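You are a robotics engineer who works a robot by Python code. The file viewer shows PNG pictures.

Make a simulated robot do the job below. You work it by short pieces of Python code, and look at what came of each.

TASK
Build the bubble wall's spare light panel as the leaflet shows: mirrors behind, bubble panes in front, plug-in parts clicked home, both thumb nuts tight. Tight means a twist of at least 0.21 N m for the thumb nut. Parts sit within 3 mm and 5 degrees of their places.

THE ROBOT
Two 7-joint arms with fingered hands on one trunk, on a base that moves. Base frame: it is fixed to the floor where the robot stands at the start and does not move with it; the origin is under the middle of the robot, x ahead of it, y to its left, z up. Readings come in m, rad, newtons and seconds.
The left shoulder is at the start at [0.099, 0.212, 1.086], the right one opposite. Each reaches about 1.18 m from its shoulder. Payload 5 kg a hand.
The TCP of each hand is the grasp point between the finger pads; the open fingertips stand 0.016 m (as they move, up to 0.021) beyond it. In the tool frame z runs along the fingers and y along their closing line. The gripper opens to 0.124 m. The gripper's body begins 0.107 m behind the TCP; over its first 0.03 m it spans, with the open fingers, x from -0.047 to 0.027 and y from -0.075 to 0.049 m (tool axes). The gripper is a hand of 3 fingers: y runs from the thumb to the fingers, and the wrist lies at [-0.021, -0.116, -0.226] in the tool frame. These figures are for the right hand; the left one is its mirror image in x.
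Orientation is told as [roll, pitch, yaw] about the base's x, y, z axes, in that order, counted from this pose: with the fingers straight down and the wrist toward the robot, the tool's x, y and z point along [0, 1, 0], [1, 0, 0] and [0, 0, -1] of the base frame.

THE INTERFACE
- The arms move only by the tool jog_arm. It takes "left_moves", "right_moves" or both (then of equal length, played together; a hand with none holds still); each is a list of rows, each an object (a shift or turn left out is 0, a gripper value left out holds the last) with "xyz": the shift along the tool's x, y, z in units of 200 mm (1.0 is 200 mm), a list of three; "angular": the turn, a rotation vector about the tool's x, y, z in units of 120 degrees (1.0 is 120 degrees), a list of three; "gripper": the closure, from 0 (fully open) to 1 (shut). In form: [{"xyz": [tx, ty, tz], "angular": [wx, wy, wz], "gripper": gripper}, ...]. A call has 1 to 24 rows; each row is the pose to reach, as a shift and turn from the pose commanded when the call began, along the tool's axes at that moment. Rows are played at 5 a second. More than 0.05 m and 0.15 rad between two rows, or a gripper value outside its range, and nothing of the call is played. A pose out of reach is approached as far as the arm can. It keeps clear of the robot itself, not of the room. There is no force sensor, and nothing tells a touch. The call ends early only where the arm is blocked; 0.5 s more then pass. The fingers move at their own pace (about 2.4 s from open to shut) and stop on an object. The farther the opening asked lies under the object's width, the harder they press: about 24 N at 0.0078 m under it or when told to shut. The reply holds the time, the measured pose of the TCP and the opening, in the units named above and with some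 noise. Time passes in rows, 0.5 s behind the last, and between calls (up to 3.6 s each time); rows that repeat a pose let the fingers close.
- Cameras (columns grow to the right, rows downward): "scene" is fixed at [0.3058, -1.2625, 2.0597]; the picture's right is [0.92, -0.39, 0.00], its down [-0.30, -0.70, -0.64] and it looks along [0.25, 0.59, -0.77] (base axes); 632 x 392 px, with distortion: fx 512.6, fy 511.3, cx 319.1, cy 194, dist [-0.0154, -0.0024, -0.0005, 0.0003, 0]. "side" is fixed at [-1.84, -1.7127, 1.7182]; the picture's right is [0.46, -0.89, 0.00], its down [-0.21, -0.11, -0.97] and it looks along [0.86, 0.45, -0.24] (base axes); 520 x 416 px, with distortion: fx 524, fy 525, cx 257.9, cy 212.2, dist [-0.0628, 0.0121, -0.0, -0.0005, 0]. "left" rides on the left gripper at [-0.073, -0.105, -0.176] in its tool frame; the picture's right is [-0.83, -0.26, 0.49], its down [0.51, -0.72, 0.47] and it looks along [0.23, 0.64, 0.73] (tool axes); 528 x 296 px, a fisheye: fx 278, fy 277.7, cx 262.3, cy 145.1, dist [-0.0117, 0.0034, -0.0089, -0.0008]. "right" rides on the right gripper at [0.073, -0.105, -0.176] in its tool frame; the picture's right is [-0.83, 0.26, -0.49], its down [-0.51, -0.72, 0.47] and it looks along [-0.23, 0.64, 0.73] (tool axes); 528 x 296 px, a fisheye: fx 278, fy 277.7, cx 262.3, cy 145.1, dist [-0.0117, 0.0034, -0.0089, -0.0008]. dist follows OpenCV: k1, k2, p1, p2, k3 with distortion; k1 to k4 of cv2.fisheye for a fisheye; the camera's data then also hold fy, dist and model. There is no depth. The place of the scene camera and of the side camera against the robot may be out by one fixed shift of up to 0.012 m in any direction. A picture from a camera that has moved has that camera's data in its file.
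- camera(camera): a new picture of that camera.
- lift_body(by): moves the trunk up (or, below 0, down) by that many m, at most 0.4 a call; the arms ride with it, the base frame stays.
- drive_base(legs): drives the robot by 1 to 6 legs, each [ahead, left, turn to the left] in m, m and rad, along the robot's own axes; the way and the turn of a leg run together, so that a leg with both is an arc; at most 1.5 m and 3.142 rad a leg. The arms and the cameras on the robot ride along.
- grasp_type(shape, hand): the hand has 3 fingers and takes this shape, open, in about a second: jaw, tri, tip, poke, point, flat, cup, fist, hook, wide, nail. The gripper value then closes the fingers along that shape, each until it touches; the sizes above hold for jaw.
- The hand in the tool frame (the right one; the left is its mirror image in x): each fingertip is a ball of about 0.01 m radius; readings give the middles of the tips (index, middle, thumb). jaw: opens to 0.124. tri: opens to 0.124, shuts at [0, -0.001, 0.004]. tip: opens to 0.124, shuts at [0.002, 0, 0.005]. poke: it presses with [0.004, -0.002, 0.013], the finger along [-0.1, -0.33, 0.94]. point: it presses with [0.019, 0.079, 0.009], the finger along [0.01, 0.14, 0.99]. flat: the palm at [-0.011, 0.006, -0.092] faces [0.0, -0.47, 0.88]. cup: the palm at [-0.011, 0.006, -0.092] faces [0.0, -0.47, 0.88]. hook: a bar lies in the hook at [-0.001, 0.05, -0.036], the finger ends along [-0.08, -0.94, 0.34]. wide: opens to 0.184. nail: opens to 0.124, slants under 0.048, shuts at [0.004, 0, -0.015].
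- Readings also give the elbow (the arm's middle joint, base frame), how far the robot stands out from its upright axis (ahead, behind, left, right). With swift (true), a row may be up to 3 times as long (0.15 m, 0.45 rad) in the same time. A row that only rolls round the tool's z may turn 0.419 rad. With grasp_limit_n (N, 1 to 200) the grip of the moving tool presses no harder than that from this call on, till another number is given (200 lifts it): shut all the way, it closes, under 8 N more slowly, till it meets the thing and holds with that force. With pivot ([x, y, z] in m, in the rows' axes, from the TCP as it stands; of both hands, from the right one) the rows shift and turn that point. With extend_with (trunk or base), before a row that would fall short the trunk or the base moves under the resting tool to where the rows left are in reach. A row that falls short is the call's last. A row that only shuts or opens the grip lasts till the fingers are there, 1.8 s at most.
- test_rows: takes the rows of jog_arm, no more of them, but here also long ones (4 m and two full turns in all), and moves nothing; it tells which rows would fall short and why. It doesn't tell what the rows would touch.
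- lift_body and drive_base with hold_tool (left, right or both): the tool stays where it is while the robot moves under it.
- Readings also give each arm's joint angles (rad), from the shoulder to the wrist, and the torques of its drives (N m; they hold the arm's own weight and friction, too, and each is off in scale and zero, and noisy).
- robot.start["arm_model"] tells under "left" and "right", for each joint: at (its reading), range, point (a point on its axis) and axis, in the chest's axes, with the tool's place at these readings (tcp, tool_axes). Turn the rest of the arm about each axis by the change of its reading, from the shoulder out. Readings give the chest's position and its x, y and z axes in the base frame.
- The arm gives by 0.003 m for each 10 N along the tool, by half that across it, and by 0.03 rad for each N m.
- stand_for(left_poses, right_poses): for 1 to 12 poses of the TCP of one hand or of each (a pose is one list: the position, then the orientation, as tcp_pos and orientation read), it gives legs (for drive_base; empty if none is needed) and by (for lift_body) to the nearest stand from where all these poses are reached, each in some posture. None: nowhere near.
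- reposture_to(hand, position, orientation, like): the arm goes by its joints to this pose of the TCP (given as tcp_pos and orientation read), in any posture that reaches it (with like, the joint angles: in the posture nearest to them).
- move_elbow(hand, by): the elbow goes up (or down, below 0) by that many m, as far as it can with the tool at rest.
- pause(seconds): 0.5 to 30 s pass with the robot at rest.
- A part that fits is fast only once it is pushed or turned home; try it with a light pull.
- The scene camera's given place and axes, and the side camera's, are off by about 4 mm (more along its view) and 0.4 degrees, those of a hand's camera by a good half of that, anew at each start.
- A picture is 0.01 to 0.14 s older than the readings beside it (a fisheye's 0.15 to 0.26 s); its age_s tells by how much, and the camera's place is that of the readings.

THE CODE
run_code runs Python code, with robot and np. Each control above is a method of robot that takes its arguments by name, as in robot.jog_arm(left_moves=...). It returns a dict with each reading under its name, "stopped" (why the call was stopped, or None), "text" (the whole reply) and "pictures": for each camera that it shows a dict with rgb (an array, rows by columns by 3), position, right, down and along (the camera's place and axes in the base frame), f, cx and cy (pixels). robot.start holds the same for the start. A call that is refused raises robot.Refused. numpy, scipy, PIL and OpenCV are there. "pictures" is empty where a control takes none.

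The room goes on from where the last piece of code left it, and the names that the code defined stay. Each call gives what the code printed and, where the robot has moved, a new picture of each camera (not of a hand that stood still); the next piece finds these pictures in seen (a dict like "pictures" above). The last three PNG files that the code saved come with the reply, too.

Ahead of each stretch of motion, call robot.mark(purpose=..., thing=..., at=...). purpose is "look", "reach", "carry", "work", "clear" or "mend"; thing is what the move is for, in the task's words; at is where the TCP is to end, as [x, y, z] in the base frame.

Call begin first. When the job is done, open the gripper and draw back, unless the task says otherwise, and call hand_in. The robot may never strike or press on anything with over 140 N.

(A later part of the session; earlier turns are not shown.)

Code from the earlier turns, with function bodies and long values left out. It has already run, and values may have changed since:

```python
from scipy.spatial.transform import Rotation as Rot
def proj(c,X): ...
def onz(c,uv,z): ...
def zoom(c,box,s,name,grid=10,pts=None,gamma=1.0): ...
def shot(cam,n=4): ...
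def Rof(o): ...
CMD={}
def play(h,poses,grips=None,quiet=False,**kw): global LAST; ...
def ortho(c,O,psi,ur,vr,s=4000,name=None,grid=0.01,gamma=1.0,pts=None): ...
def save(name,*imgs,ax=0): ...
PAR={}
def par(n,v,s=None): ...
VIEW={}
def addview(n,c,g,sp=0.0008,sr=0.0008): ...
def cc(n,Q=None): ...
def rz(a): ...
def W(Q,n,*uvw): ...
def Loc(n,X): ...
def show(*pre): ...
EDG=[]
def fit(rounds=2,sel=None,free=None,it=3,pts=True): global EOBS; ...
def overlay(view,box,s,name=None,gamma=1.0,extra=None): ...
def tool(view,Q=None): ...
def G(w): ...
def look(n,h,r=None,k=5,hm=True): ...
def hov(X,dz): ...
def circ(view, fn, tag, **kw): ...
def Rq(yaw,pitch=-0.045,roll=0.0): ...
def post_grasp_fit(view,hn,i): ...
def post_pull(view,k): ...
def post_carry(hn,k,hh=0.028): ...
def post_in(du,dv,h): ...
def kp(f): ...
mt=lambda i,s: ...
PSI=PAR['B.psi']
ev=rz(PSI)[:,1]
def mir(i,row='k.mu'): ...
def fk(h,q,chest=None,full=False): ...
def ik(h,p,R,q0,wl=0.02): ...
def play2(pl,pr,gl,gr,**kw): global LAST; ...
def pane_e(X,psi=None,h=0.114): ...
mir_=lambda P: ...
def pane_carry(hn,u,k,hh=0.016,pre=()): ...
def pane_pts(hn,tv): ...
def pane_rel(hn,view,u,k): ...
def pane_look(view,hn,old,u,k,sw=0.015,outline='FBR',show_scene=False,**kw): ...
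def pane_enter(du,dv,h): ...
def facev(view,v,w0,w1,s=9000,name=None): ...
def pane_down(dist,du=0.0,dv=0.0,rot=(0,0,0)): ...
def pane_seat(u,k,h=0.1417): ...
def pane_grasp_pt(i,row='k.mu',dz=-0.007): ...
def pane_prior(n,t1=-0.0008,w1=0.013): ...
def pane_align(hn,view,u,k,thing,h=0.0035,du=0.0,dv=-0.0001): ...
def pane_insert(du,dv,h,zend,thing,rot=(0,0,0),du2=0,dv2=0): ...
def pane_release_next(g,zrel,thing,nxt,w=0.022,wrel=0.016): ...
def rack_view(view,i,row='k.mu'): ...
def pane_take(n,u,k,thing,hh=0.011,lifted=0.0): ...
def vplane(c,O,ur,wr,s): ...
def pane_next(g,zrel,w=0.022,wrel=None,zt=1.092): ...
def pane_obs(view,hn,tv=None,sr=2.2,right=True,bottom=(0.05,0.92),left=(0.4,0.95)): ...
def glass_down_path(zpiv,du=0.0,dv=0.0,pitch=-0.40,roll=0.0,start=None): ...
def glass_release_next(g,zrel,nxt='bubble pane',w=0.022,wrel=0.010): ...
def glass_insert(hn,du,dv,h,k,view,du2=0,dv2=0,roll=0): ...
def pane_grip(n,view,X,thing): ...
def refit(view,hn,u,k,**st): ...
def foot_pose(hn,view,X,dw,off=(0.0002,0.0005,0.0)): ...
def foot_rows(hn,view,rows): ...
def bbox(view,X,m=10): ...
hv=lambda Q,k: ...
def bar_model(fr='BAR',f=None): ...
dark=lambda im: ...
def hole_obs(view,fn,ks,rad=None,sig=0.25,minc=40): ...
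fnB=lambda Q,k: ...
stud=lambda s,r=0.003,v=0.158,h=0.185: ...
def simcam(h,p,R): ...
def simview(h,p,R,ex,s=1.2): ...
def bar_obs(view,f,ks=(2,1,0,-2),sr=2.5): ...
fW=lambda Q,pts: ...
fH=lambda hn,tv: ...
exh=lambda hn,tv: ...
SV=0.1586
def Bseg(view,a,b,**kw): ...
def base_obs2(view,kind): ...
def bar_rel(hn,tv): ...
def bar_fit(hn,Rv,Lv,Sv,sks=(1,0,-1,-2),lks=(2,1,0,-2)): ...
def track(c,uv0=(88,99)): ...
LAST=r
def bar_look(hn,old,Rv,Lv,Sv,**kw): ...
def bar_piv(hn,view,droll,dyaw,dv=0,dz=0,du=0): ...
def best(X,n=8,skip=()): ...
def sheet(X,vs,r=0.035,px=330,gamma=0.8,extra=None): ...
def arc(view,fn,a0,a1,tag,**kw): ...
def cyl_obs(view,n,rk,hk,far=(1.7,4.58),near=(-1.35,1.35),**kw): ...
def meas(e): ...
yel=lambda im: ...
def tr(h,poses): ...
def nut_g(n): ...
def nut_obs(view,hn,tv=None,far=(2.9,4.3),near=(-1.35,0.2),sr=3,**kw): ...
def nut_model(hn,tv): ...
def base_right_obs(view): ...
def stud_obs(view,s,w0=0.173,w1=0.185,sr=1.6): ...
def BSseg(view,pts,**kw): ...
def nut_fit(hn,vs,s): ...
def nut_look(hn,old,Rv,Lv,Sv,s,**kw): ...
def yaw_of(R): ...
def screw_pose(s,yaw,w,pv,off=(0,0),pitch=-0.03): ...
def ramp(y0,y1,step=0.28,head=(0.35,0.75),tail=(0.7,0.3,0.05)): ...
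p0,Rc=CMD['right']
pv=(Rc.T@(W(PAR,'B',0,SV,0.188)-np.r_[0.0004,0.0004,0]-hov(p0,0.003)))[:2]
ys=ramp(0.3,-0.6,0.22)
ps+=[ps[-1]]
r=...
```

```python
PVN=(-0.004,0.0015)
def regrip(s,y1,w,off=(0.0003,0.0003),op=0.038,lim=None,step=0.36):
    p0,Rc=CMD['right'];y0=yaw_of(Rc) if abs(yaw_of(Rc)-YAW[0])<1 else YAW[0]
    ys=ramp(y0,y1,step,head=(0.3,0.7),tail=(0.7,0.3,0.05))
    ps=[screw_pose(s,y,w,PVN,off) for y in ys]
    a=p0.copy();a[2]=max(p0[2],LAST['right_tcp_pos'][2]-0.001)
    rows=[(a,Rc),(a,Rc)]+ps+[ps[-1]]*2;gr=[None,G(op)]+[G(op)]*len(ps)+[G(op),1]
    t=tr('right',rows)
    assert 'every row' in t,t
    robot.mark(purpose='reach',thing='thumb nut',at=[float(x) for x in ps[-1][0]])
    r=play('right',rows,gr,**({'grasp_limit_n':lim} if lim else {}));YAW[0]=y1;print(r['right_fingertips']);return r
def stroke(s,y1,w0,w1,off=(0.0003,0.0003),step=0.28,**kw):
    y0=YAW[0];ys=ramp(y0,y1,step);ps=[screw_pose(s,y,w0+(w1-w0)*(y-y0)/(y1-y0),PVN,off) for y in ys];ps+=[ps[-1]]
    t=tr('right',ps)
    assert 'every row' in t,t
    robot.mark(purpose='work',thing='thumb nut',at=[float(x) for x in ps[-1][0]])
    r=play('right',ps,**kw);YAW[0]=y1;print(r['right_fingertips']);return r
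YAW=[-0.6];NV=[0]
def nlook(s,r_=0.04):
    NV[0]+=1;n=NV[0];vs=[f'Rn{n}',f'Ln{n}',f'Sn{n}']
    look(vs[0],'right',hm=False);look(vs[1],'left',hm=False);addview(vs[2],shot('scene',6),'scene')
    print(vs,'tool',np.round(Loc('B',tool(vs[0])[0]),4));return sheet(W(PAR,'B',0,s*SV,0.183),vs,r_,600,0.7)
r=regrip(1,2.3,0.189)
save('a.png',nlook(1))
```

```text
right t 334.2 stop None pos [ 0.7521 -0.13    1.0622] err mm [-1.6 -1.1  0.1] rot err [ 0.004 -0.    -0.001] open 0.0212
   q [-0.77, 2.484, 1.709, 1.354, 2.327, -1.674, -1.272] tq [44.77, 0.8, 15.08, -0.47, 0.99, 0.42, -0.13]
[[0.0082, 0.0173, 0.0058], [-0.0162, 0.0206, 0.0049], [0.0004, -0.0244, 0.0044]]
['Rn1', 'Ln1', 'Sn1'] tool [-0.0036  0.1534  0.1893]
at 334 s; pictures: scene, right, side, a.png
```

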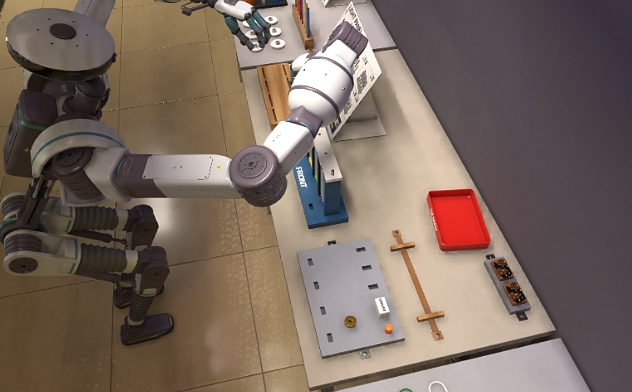

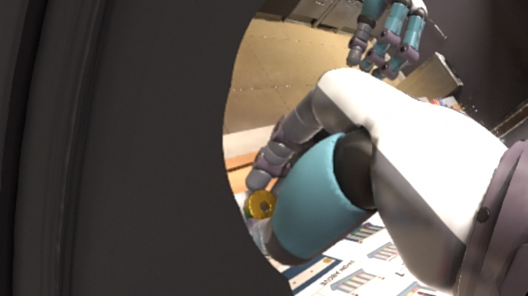

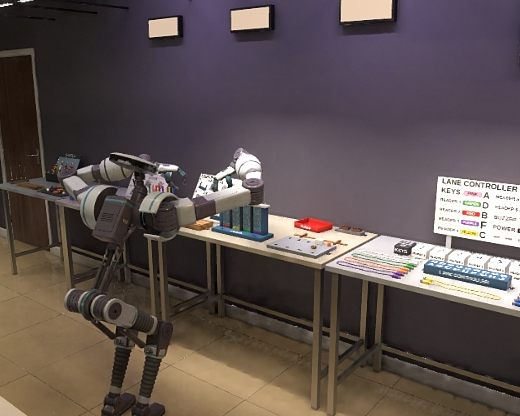

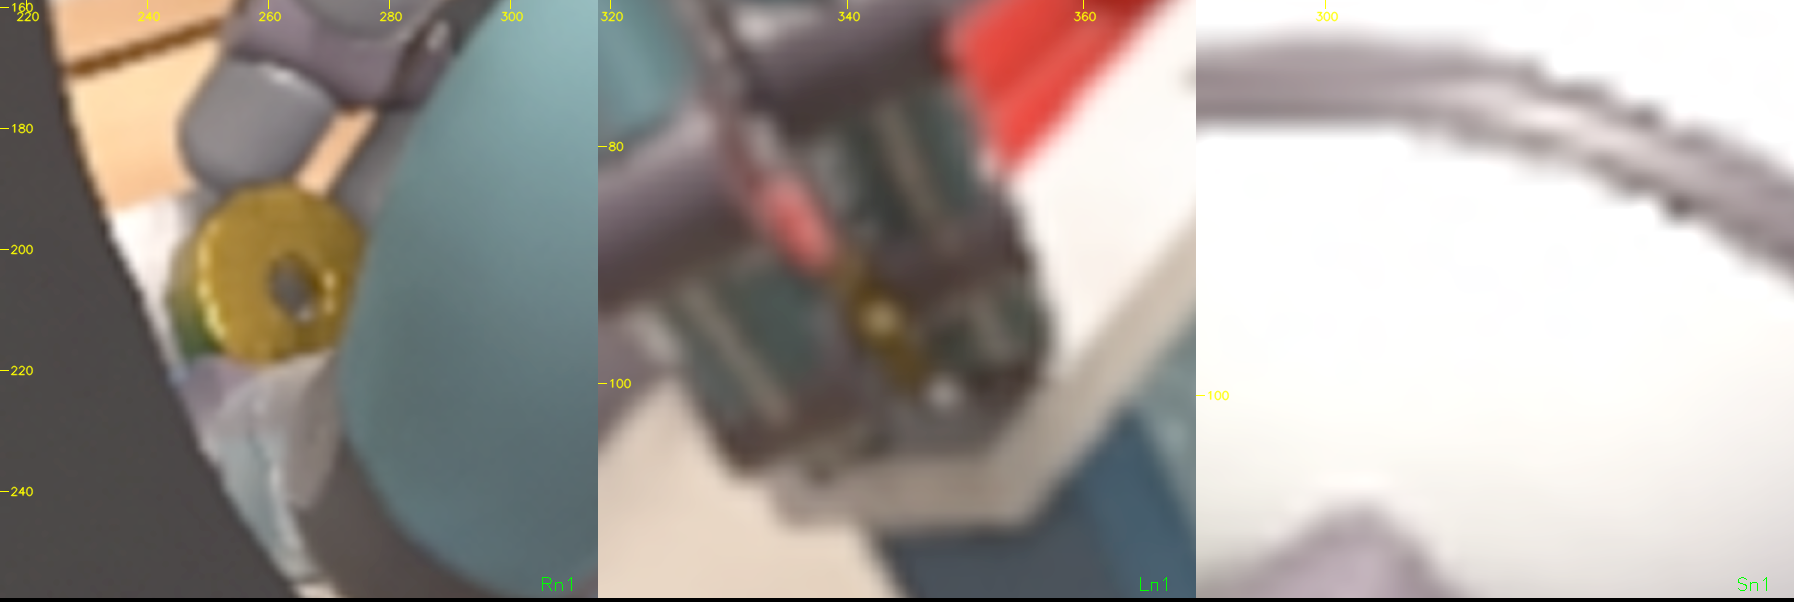

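```python
print(Loc('B',np.array(LAST['right_elbow'])));p,R,pts=fk('right',np.array(LAST['right_joint angles']),full=True);print(np.round([Loc('B',x) for x in pts],3))
addview('D70',shot('side',4),'side');save('a.png',zoom(VIEW['D70'],(190,135,300,250),8,None,20,gamma=0.8))
```

```text
[-0.199  -0.2317  0.2909]
[[-0.647  0.039  0.217]
 [-0.632 -0.043  0.217]
 [-0.506 -0.11   0.237]
 [-0.198 -0.233  0.291]
 [-0.085 -0.15   0.332]
 [ 0.096  0.076  0.411]
 [ 0.073  0.102  0.368]]
at 334 s; pictures: a.png
```

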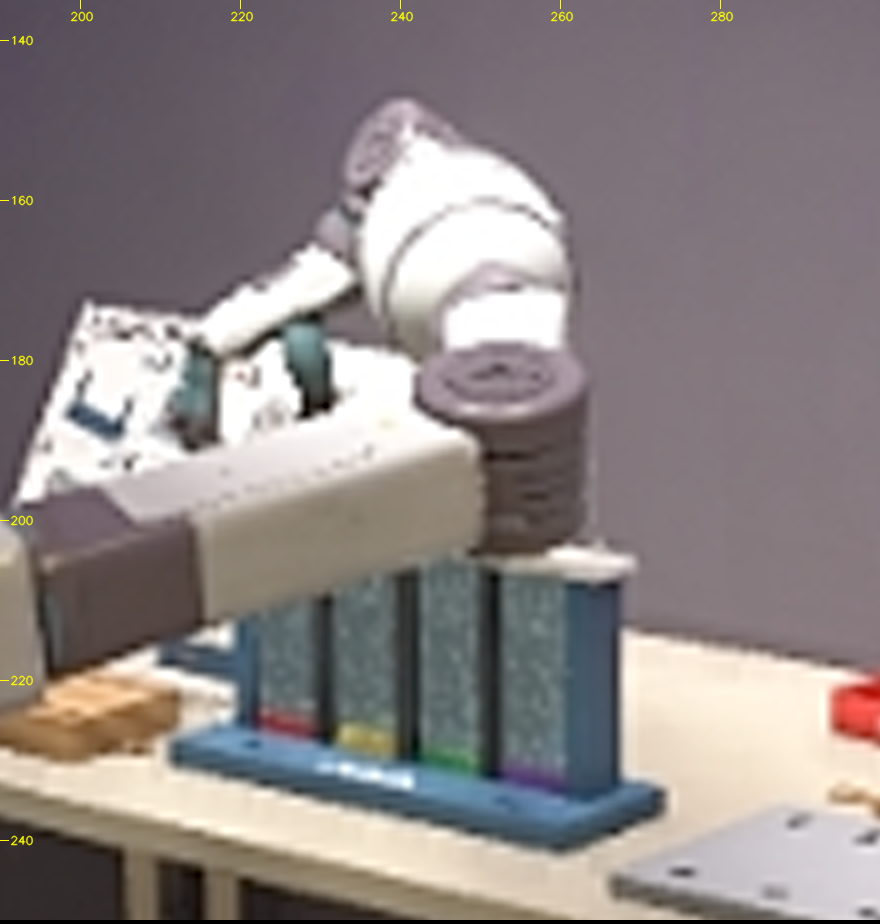

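```python
r=stroke(1,-0.6,0.189,0.1882);print(Loc('B',np.array(r['right_elbow'])))
save('a.png',nlook(1))
```

```text
right t 337.4 stop None pos [ 0.7611 -0.1222  1.0625] err mm [ 3.2 -0.8  1.2] rot err [ 0.003 -0.007 -0.   ] open 0.0205
   q [-0.368, 2.559, 1.267, 1.852, 1.401, -1.726, 1.934] tq [38.2, 3.37, 13.74, -4.28, 0.26, -0.41, -0.53]
[[0.0088, 0.0183, 0.0039], [-0.0162, 0.0206, 0.0049], [0.0011, -0.0206, 0.0033]]
[-0.2392 -0.2124  0.4365]
['Rn2', 'Ln2', 'Sn2'] tool [0.0037 0.1617 0.1885]
at 337 s; pictures: scene, right, side, a.png
```

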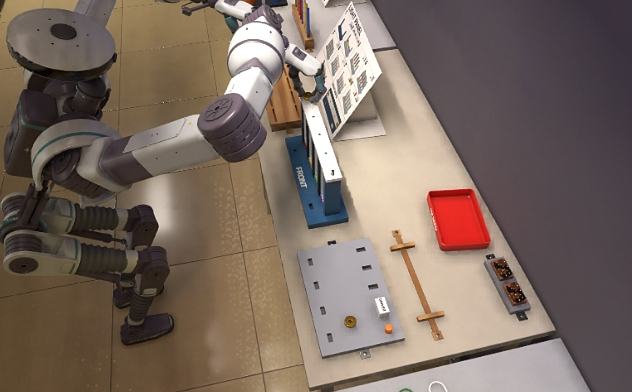

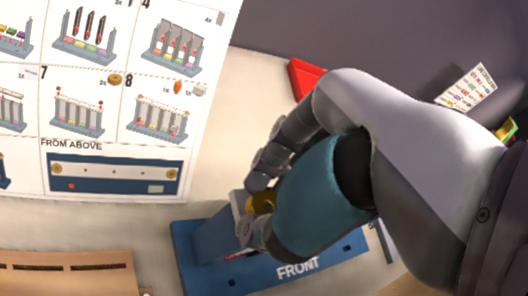

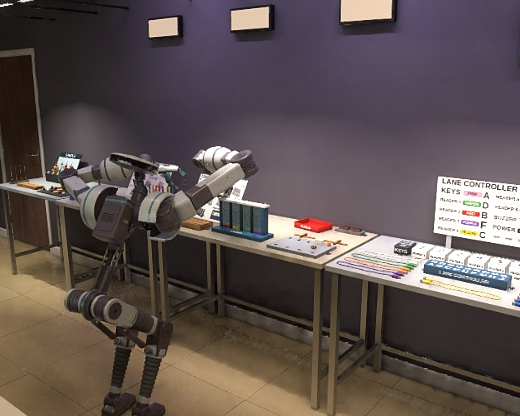

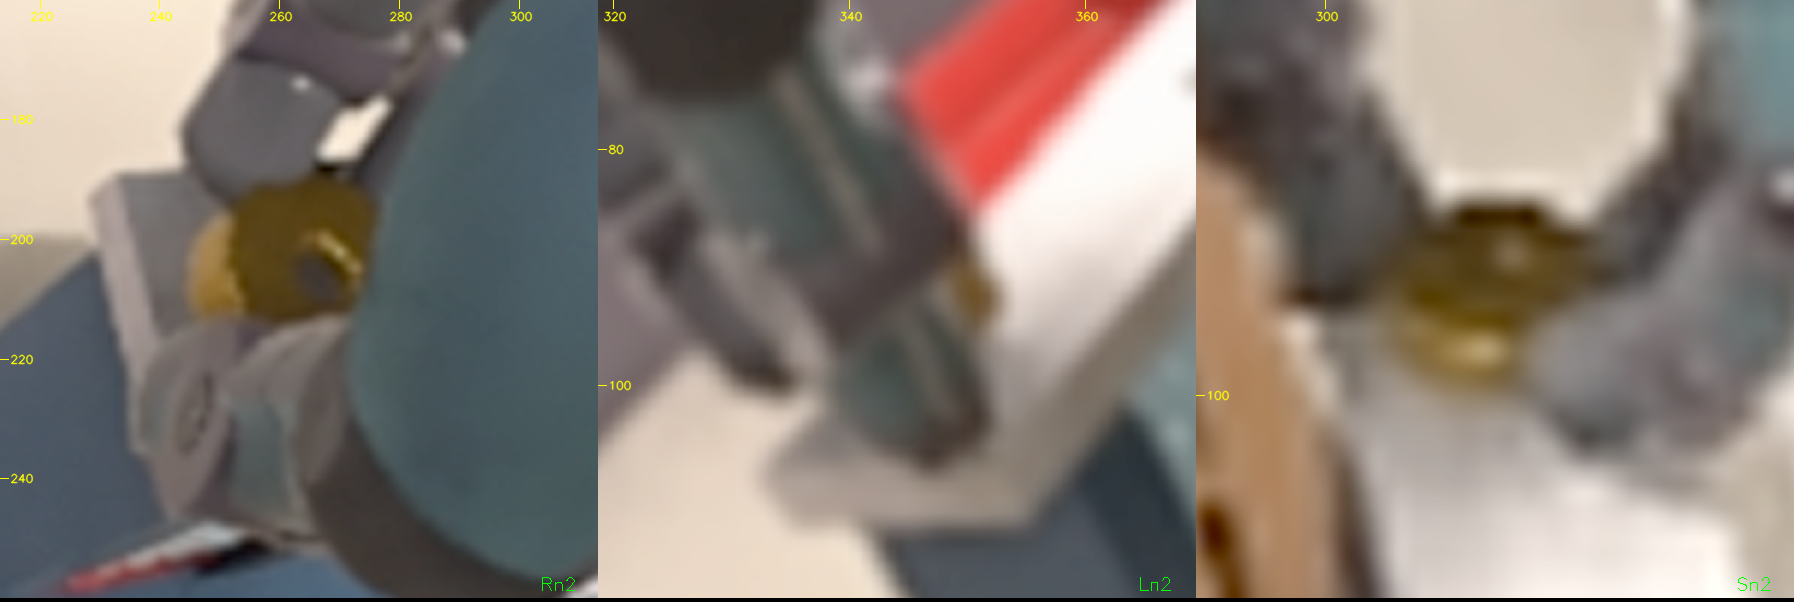

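```python
def left_end_obs(view,yaw):
    f,l,bk=(lambda Q:Q['b.f']),(lambda Q:Q['b.l']),(lambda Q:Q['b.b'])
    Bseg(view,lambda Q:(f(Q),l(Q),0),lambda Q:(0.04,l(Q),0),t0=0.08,t1=0.95,nmax=10,sr=2.5)
    if yaw<0:
        Bseg(view,lambda Q:(bk(Q),l(Q),0),lambda Q:(bk(Q),0.15,0),t0=0.1,t1=0.9,nmax=5,sr=2.5)
        Bseg(view,lambda Q:(f(Q),0.08,-Q['b.t']),lambda Q:(f(Q),-0.17,-Q['b.t']),t0=0.05,t1=0.95,nmax=10,sr=2.5)
        circ(view,lambda Q:(W(Q,'B',Q['b.cu'],Q['b.kv'],0),Q['b.kr']),'sock',sr=2.5);EDG[-1].update(polys=[])
        BSseg(view,[(-1,1,-1),(1,1,-1)],t0=0.3,t1=0.95,nmax=8,sr=2.5);BSseg(view,[(1,1,0),(1,0.92,0)],t0=0.15,t1=0.9,nmax=5,sr=2.5)
    else:
        Bseg(view,lambda Q:(-Q['b.eu'],Q['b.eo'],0.02),lambda Q:(-Q['b.eu'],Q['b.eo'],0.13),t0=0.05,t1=0.95,nmax=10)
        Bseg(view,lambda Q:(Q['b.eu'],Q['b.eo'],0.02),lambda Q:(Q['b.eu'],Q['b.eo'],0.1),t0=0.05,t1=0.95,nmax=10)
        BSseg(view,[(-1,0.4,0),(-1,0.75,0)],nmax=8);hole_obs(view,lambda Q,k:W(Q,'BS',0,hv(Q,k),0),(1,))
def nut_axis_obs(view,s,w,far=(3.1,4.2),near=(-1.35,-0.3)):
    n=view+'N';par(n+'.u',0,0.0003);par(n+'.v',0,0.0003);par(n+'.w',w,0.004)
    top=lambda Q:W(Q,'B',Q[n+'.u'],s*SV+Q[n+'.v'],Q[n+'.w'])
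    arc(view,lambda Q:(top(Q),Q['nt.r']),*far,'cyl',chan=yel,sr=2.5);arc(view,lambda Q:(top(Q)-[0,0,Q['nt.h']],Q['nt.r']),*near,'cyl',chan=yel,sr=2.5)
def nut_meas(view,s,yaw,w=0.188,obs=None):
    (obs or left_end_obs)(view,yaw);nut_axis_obs(view,s,w)
    fit(3,sel=lambda e:e['view']==view,free=lambda k:k.split('.')[0] in(view,view+'N'));show(view+'N')
    p,R=tool(view);n=view+'N';print(view,'tool',np.round(Loc('B',p)*1e3,1),'nut in tool',np.round(R.T@(W(PAR,'B',PAR[n+'.u'],s*SV+PAR[n+'.v'],PAR[n+'.w'])-p)*1e3,1))
for v,y in(('R70',0.3),('R71',-0.6),('Rn2',-0.6)): nut_meas(v,1,y)
save('a.png',*[overlay(v,(160,170,380,296),7,gamma=0.7) for v in('R71','Rn2')])
```

```text
{'R70': (55, 0.17)}
R70N.u=-0.0(0.3)  R70N.v=-0.1(0.2)  R70N.w=188.5(0.6)
R70 tool [ -4.6 162.4 190.8] nut in tool [-5.1  3.1  2.4]
{'R71': (60, 0.53)}
R71N.u=0.0(0.2)  R71N.v=0.0(0.3)  R71N.w=188.9(0.6)
R71 tool [ -0.2 164.3 191.2] nut in tool [-4.6  3.3  2.3]
{'Rn2': (57, 0.7)}
Rn2N.u=0.3(0.2)  Rn2N.v=0.2(0.3)  Rn2N.w=188.2(0.6)
Rn2 tool [  2.5 162.1 187.8] nut in tool [-3.9  0.1 -0.4]
at 337 s; pictures: a.png
```

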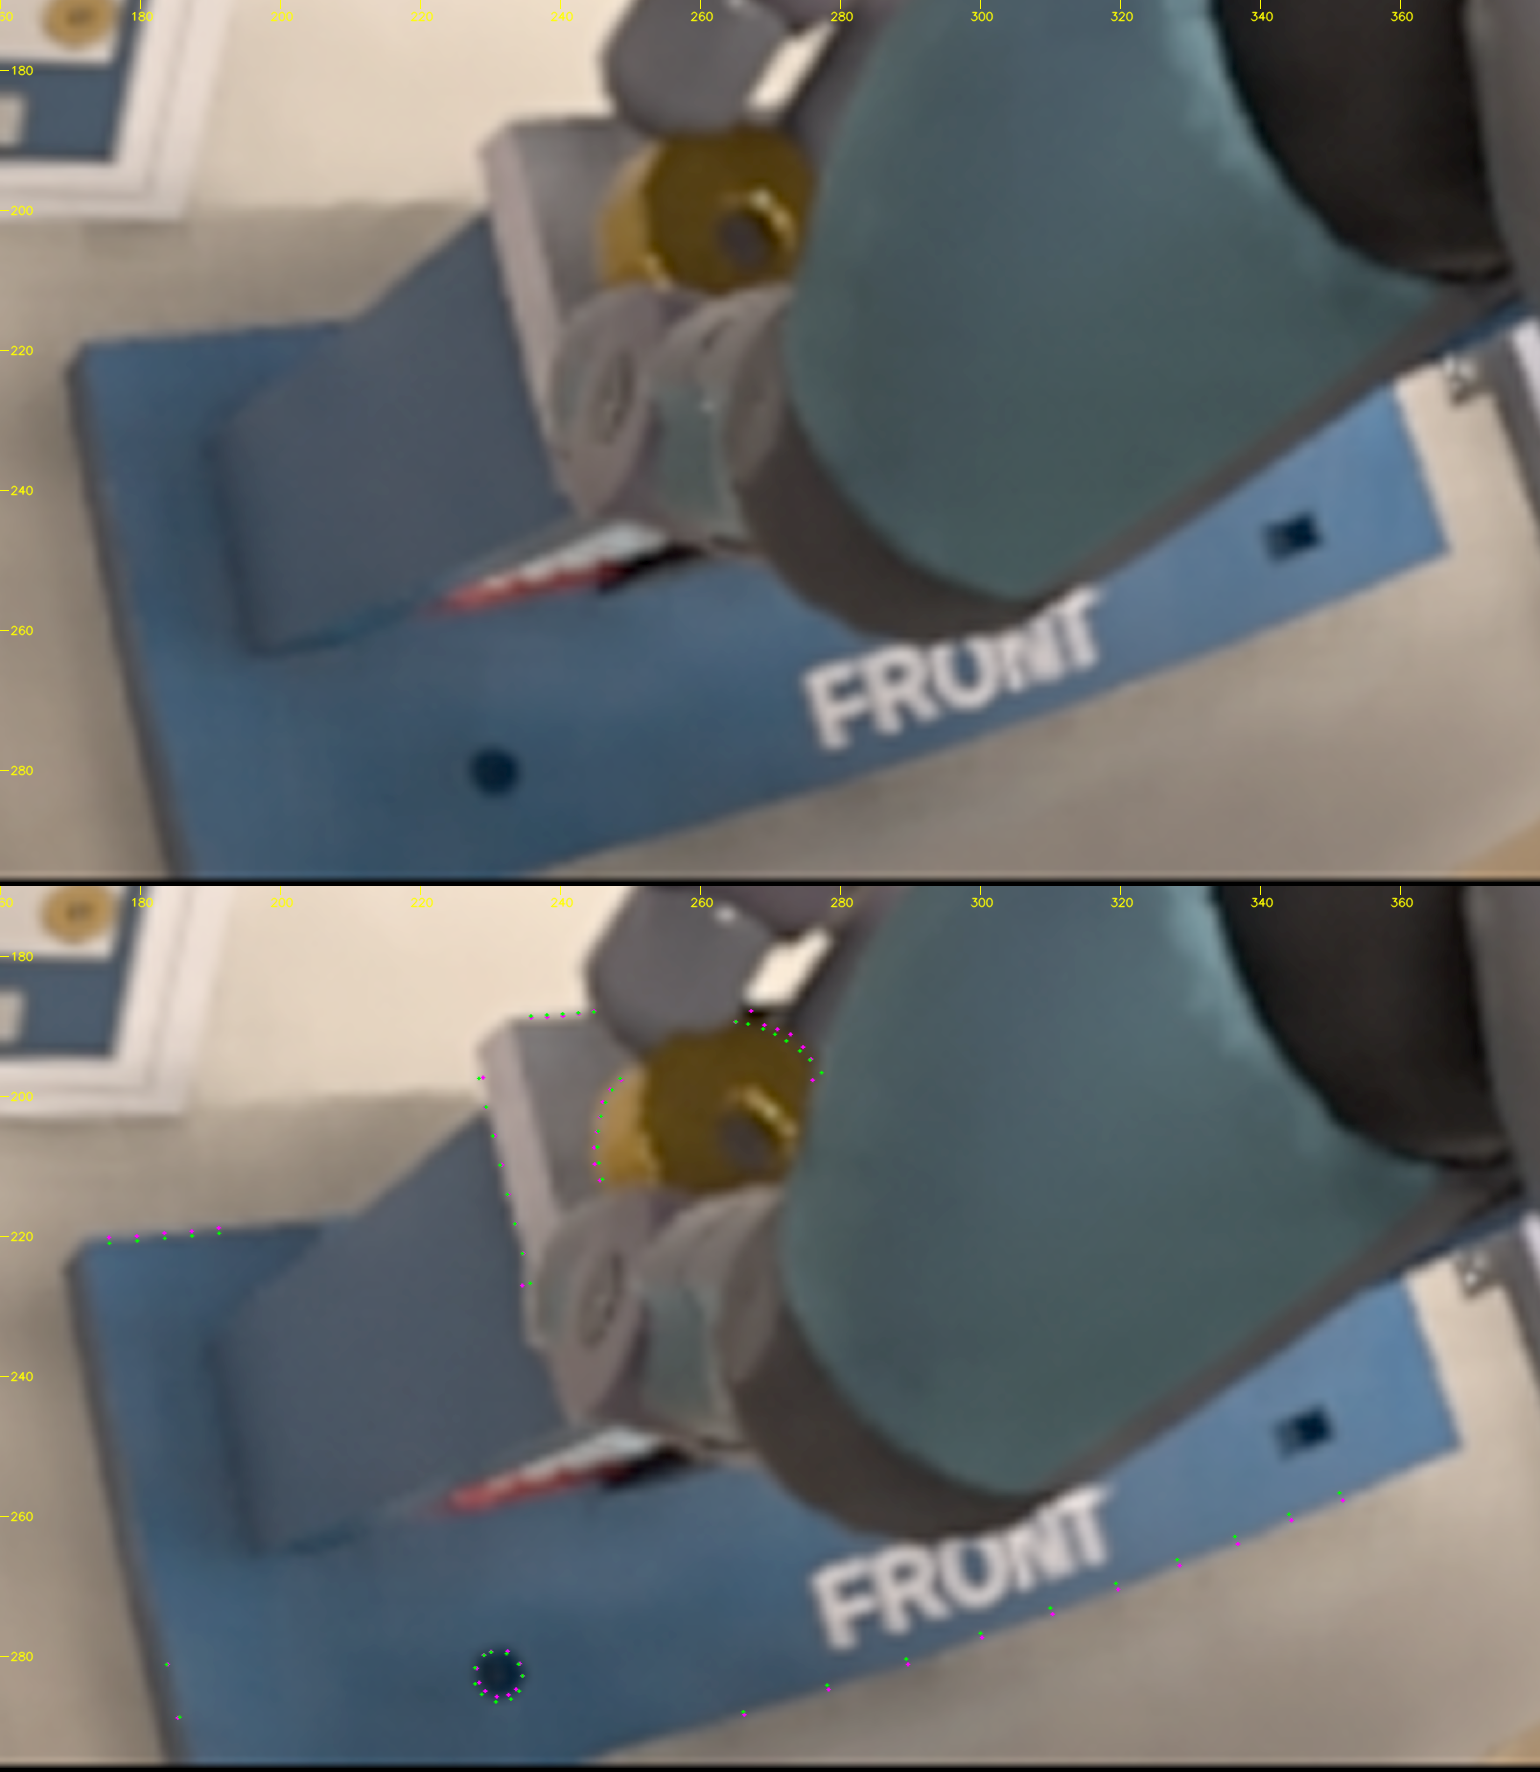

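```python
PVN=(-0.004,0.0005)
def regrip(s,y1,w,off=(0.0003,0.0003),op=0.038,lim=None,step=0.38,quiet=True):
    p0,Rc=CMD['right'];ys=ramp(YAW[0],y1,step,head=(0.35,0.8),tail=(0.7,0.3,0.06))
    ps=[screw_pose(s,y,w,PVN,off) for y in ys]
    rows=[(p0,Rc)]+ps+[ps[-1]];gr=[G(op)]*len(ps)+[1,1]
    t=tr('right',rows)
    assert 'every row' in t,t
    robot.mark(purpose='reach',thing='thumb nut',at=[float(x) for x in ps[-1][0]])
    r=play('right',rows,gr,**({'grasp_limit_n':lim} if lim else {}));YAW[0]=y1;print(r['right_fingertips'],np.round(Loc('B',np.array(r['right_elbow'])),3))
    assert not r['stopped'];return r
for i in range(2):
    r=regrip(1,2.4,0.1885);assert 0.015<r['right_opening']<0.031
    r=stroke(1,-0.65,0.1885,0.188,step=0.3);assert not r['stopped']
save('a.png',nlook(1))
```

```text
right t 341.7 stop None pos [ 0.7537 -0.1274  1.0617] err mm [0.3 0.9 0.1] rot err [-0.    -0.003 -0.002] open 0.0305
   q [-0.766, 2.512, 1.702, 1.325, 2.339, -1.73, -1.354] tq [47.06, 1.22, 13.91, 0.64, 1.66, 0.48, 0.04]
[[0.0082, 0.0211, 0.0051], [-0.015, 0.022, 0.0043], [0.0003, -0.0266, 0.0027]] [-0.193 -0.223  0.291]
right t 345.2 stop None pos [ 0.7605 -0.1247  1.0611] err mm [ 1.7 -2.4 -0. ] rot err [-0.    -0.003  0.001] open 0.0205
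   q [-0.431, 2.557, 1.342, 1.836, 1.375, -1.81, 1.958] tq [39.53, 5.38, 15.44, -5.31, -0.79, 1.37, -0.1]
[[0.0092, 0.0167, 0.0054], [-0.0145, 0.0169, 0.0055], [0.0007, -0.0231, 0.0032]]
right t 349.5 stop None pos [ 0.7525 -0.1282  1.0619] err mm [-0.9  0.1  0.3] rot err [ 0.    -0.002 -0.003] open 0.0217
   q [-0.764, 2.512, 1.709, 1.321, 2.335, -1.737, -1.353] tq [46.29, 1.77, 14.41, -0.48, 1.28, 0.21, -0.12]
[[0.0095, 0.0183, 0.0054], [-0.0164, 0.0189, 0.0048], [-0.0004, -0.0252, 0.0039]] [-0.193 -0.222  0.29 ]
right t 352.8 stop None pos [ 0.7609 -0.1232  1.0612] err mm [ 2.1 -0.9  0.1] rot err [ 0.007 -0.003 -0.001] open 0.0174
   q [-0.426, 2.559, 1.333, 1.834, 1.381, -1.799, 1.963] tq [39.81, 2.4, 13.13, -4.73, 0.08, -0.59, -0.4]
[[0.0086, 0.0162, 0.0047], [-0.0164, 0.0201, 0.0051], [0.0019, -0.0213, 0.0034]]
['Rn3', 'Ln3', 'Sn3'] tool [0.0038 0.161  0.1875]
at 353 s; pictures: scene, right, side, a.png
```

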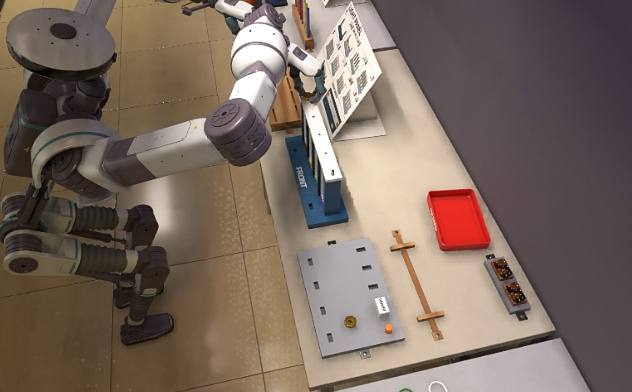

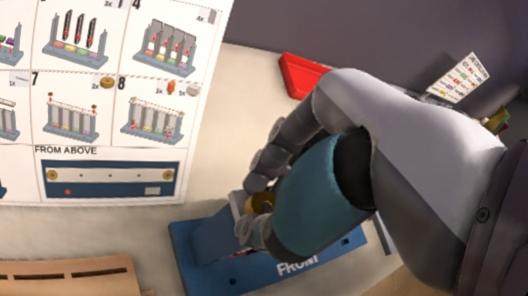

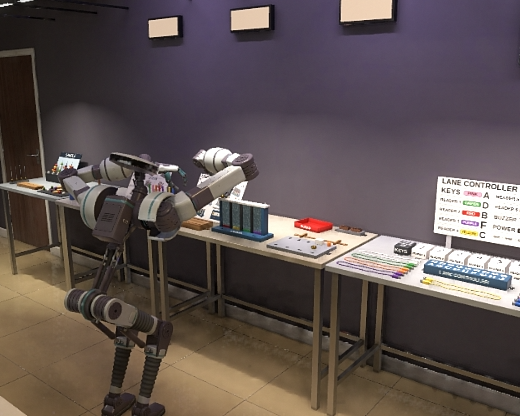

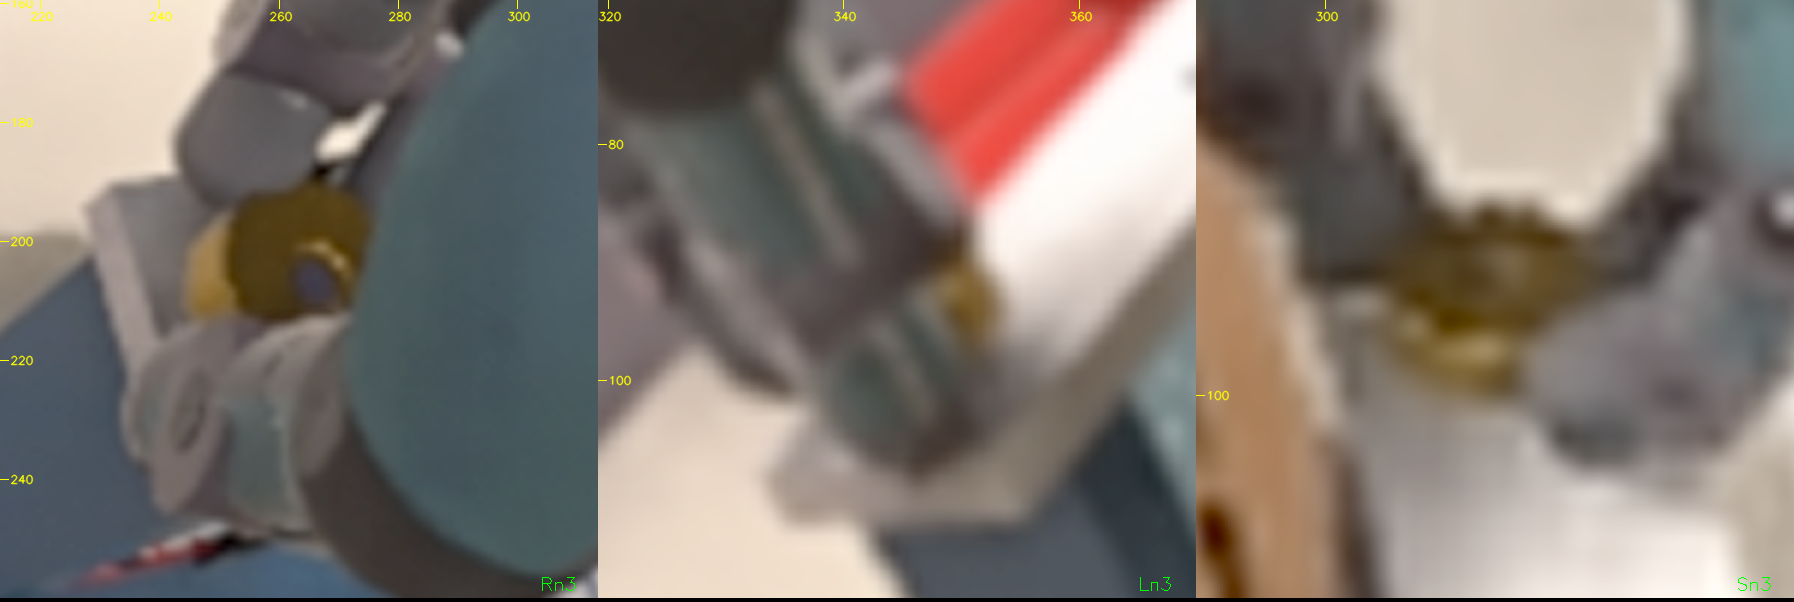

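```python
def left_end_obs(view,yaw):
    f,l,bk=(lambda Q:Q['b.f']),(lambda Q:Q['b.l']),(lambda Q:Q['b.b'])
    Bseg(view,lambda Q:(-0.03,l(Q),-Q['b.t']),lambda Q:(0.04,l(Q),-Q['b.t']),t0=0.05,t1=0.95,nmax=8,sr=2.5)
    Bseg(view,lambda Q:(bk(Q),l(Q),0),lambda Q:(bk(Q),0.15,0),t0=0.1,t1=0.9,nmax=5,sr=2.5)
    Bseg(view,lambda Q:(f(Q),0.08,0),lambda Q:(f(Q),-0.17,0),t0=0.05,t1=0.95,nmax=10,sr=2.5)
    circ(view,lambda Q:(W(Q,'B',Q['b.cu'],Q['b.kv'],0),Q['b.kr']),'sock',sr=2.5);EDG[-1].update(polys=[])
    BSseg(view,[(-1,1,-1),(1,1,-1)],t0=0.4,t1=0.85,nmax=8,sr=2.5);BSseg(view,[(1,1,0),(1,0.94,0)],t0=0.15,t1=0.9,nmax=6,sr=2.5)
def nut_axis_obs(view,s,w,far=None,near=(-1.2,-0.3)):
    n=view+'N';par(n+'.u',0,0.0001);par(n+'.v',0,0.0001);par(n+'.w',w,0.004)
    top=lambda Q:W(Q,'B',Q[n+'.u'],s*SV+Q[n+'.v'],Q[n+'.w'])
    arc(view,lambda Q:(top(Q)-[0,0,Q['nt.h']],Q['nt.r']),*near,'cyl',chan=yel,sr=2.5)
    arc(view,lambda Q:(top(Q),Q['nt.r']),-1.0,-0.1,'cyl',sr=2.5)
EDG[:]=[e for e in EDG if e['view'] not in('R71','Rn2')]
for v in('R71','Rn2','Rn3'): nut_meas(v,1,-0.6)
ims=[ortho(cc(v),W(PAR,'B',0,SV,0.186),PSI,(-0.022,0.028),(-0.02,0.028),11000,gamma=0.6,grid=0.005,pts=[(0,0)]) for v in('R71','Rn2','Rn3')]
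save('a.png',*ims,ax=1)
# tray top from its rear-left corner
for v,uv in(('R66',(236.8,96.8)),('L24',None),('S69',None),('R52',None)): 
    X=onz(cc('R66'),(236.8,96.8),0.868);print(v,proj(cc(v),X.reshape(1,3)))
save('b.png',sheet(X,['R66','L24','L31','S69','R52'],0.02,360,0.8,extra=[(onz(cc('R66'),(236.8,96.8),0.864),onz(cc('R66'),(236.8,96.8),0.872))]))
```

```text
{'R71': (60, 0.29)}
R71N.u=0.0(0.1)  R71N.v=0.0(0.1)  R71N.w=189.3(0.6)
R71 tool [ -0.5 164.7 191.6] nut in tool [-4.7  3.8  2.4]
{'Rn2': (60, 0.45)}
Rn2N.u=0.0(0.1)  Rn2N.v=0.0(0.1)  Rn2N.w=187.4(0.6)
Rn2 tool [  2.5 162.6 188.2] nut in tool [-4.6  0.2  0.8]
{'Rn3': (60, 0.45)}
Rn3N.u=0.0(0.1)  Rn3N.v=0.0(0.1)  Rn3N.w=186.9(0.5)
Rn3 tool [  3.4 161.5 186.9] nut in tool [-4.3 -0.9 -0.1]
R66 [[236.8  96.8]]
L24 [[397.8208 147.7638]]
S69 [[368.0654 236.8412]]
R52 [[ 20.9291 197.7564]]
at 353 s; pictures: a.png, b.png
```

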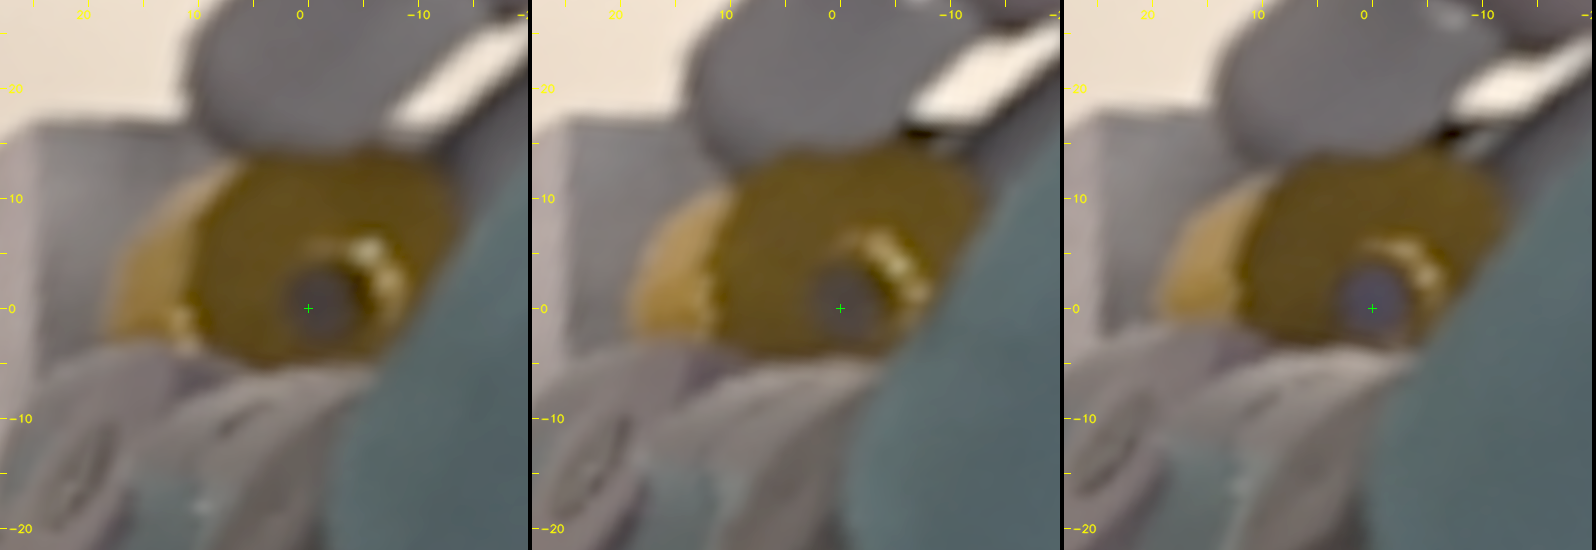

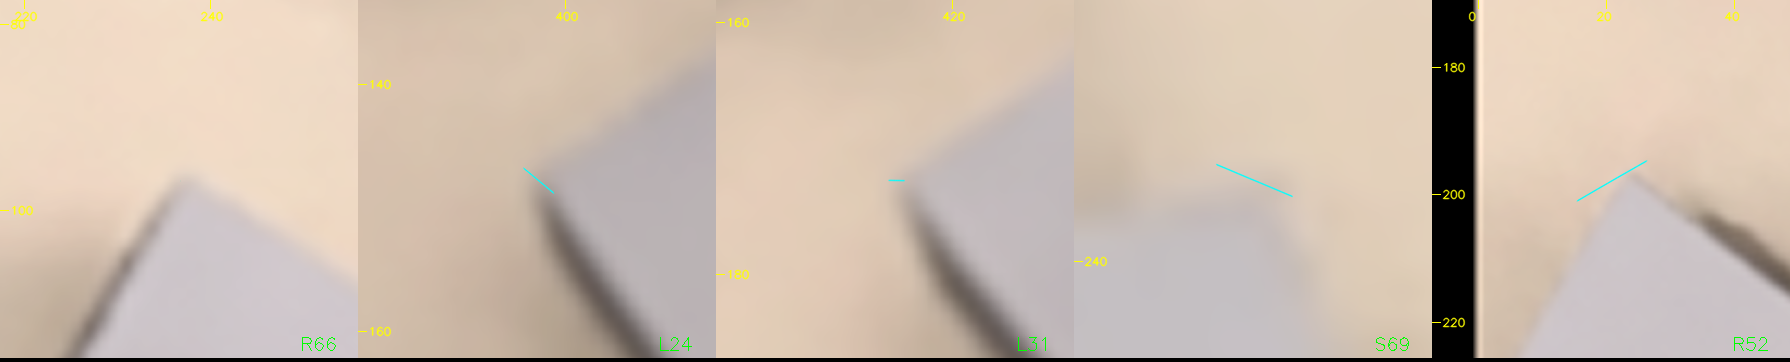

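```python
def yerr(r):
    return float(Rot.from_matrix(Rof(r['right_orientation'])@CMD['right'][1].T).as_rotvec()[2])
for i in range(2):
    r=regrip(1,2.4,0.1882);assert 0.012<r['right_opening']<0.033
    r=stroke(1,-0.65,0.1882,0.188,step=0.3);assert not r['stopped'];print('yaw lag',round(yerr(r),4))
    if yerr(r)>0.007: break
im=nlook(1);v=f'Rn{NV[0]}';nut_meas(v,1,-0.6)
def northo(vs,s=1): return np.concatenate([ortho(cc(v),W(PAR,'B',0,s*SV,0.186),PSI,(-0.022,0.028),(-0.02,0.028),11000,gamma=0.6,grid=0.005,pts=[(0,0)]) for v in vs],1)
save('a.png',im,northo(['R71','Rn3',v]))
```

```text
right t 357.0 stop None pos [ 0.7529 -0.1292  1.0619] err mm [-0.5 -0.9  0.6] rot err [-0.    -0.001 -0.003] open 0.0251
   q [-0.766, 2.512, 1.698, 1.325, 2.339, -1.73, -1.356] tq [45.02, 0.97, 13.86, 0.36, 1.56, 0.26, -0.11]
[[0.0094, 0.0212, 0.0044], [-0.0156, 0.0189, 0.0057], [0.0001, -0.0248, 0.0045]] [-0.193 -0.221  0.295]
right t 360.3 stop None pos [ 0.758  -0.1238  1.0613] err mm [-0.8 -1.5  0.2] rot err [-0.001 -0.001  0.006] open 0.0219
   q [-0.429, 2.559, 1.335, 1.836, 1.377, -1.805, 1.958] tq [40.24, 2.88, 15.4, -5.52, -0.7, 0.17, -0.27]
[[0.0096, 0.018, 0.0041], [-0.0156, 0.0189, 0.0057], [0.0001, -0.0217, 0.003]]
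yaw lag 0.0056
right t 364.6 stop None pos [ 0.7535 -0.1285  1.0617] err mm [ 0.1 -0.2  0.4] rot err [ 0.    -0.004  0.001] open 0.026
   q [-0.777, 2.512, 1.714, 1.323, 2.328, -1.738, -1.358] tq [46.9, 2.14, 13.65, -0.42, 1.42, 0.19, -0.2]
[[0.0083, 0.0189, 0.0058], [-0.0151, 0.02, 0.0035], [0.0001, -0.0253, 0.0018]] [-0.194 -0.219  0.292]
right t 368.0 stop None pos [ 0.7619 -0.1226  1.0607] err mm [ 3.1 -0.3 -0.4] rot err [ 0.007 -0.007  0.001] open 0.0211
   q [-0.435, 2.557, 1.34, 1.838, 1.374, -1.803, 1.963] tq [40.22, 3.03, 14.1, -4.72, 0.15, -0.71, -0.46]
[[0.0089, 0.0159, 0.005], [-0.0165, 0.0205, 0.0046], [0.0013, -0.0217, 0.0033]]
yaw lag 0.0009
['Rn4', 'Ln4', 'Sn4'] tool [0.0037 0.1614 0.1875]
{'Rn4': (60, 0.39)}
Rn4N.u=0.0(0.1)  Rn4N.v=0.0(0.1)  Rn4N.w=185.9(0.5)
Rn4 tool [  2.7 162.4 187.6] nut in tool [-4.6  0.1  1.7]
at 368 s; pictures: scene, right, side, a.png
```

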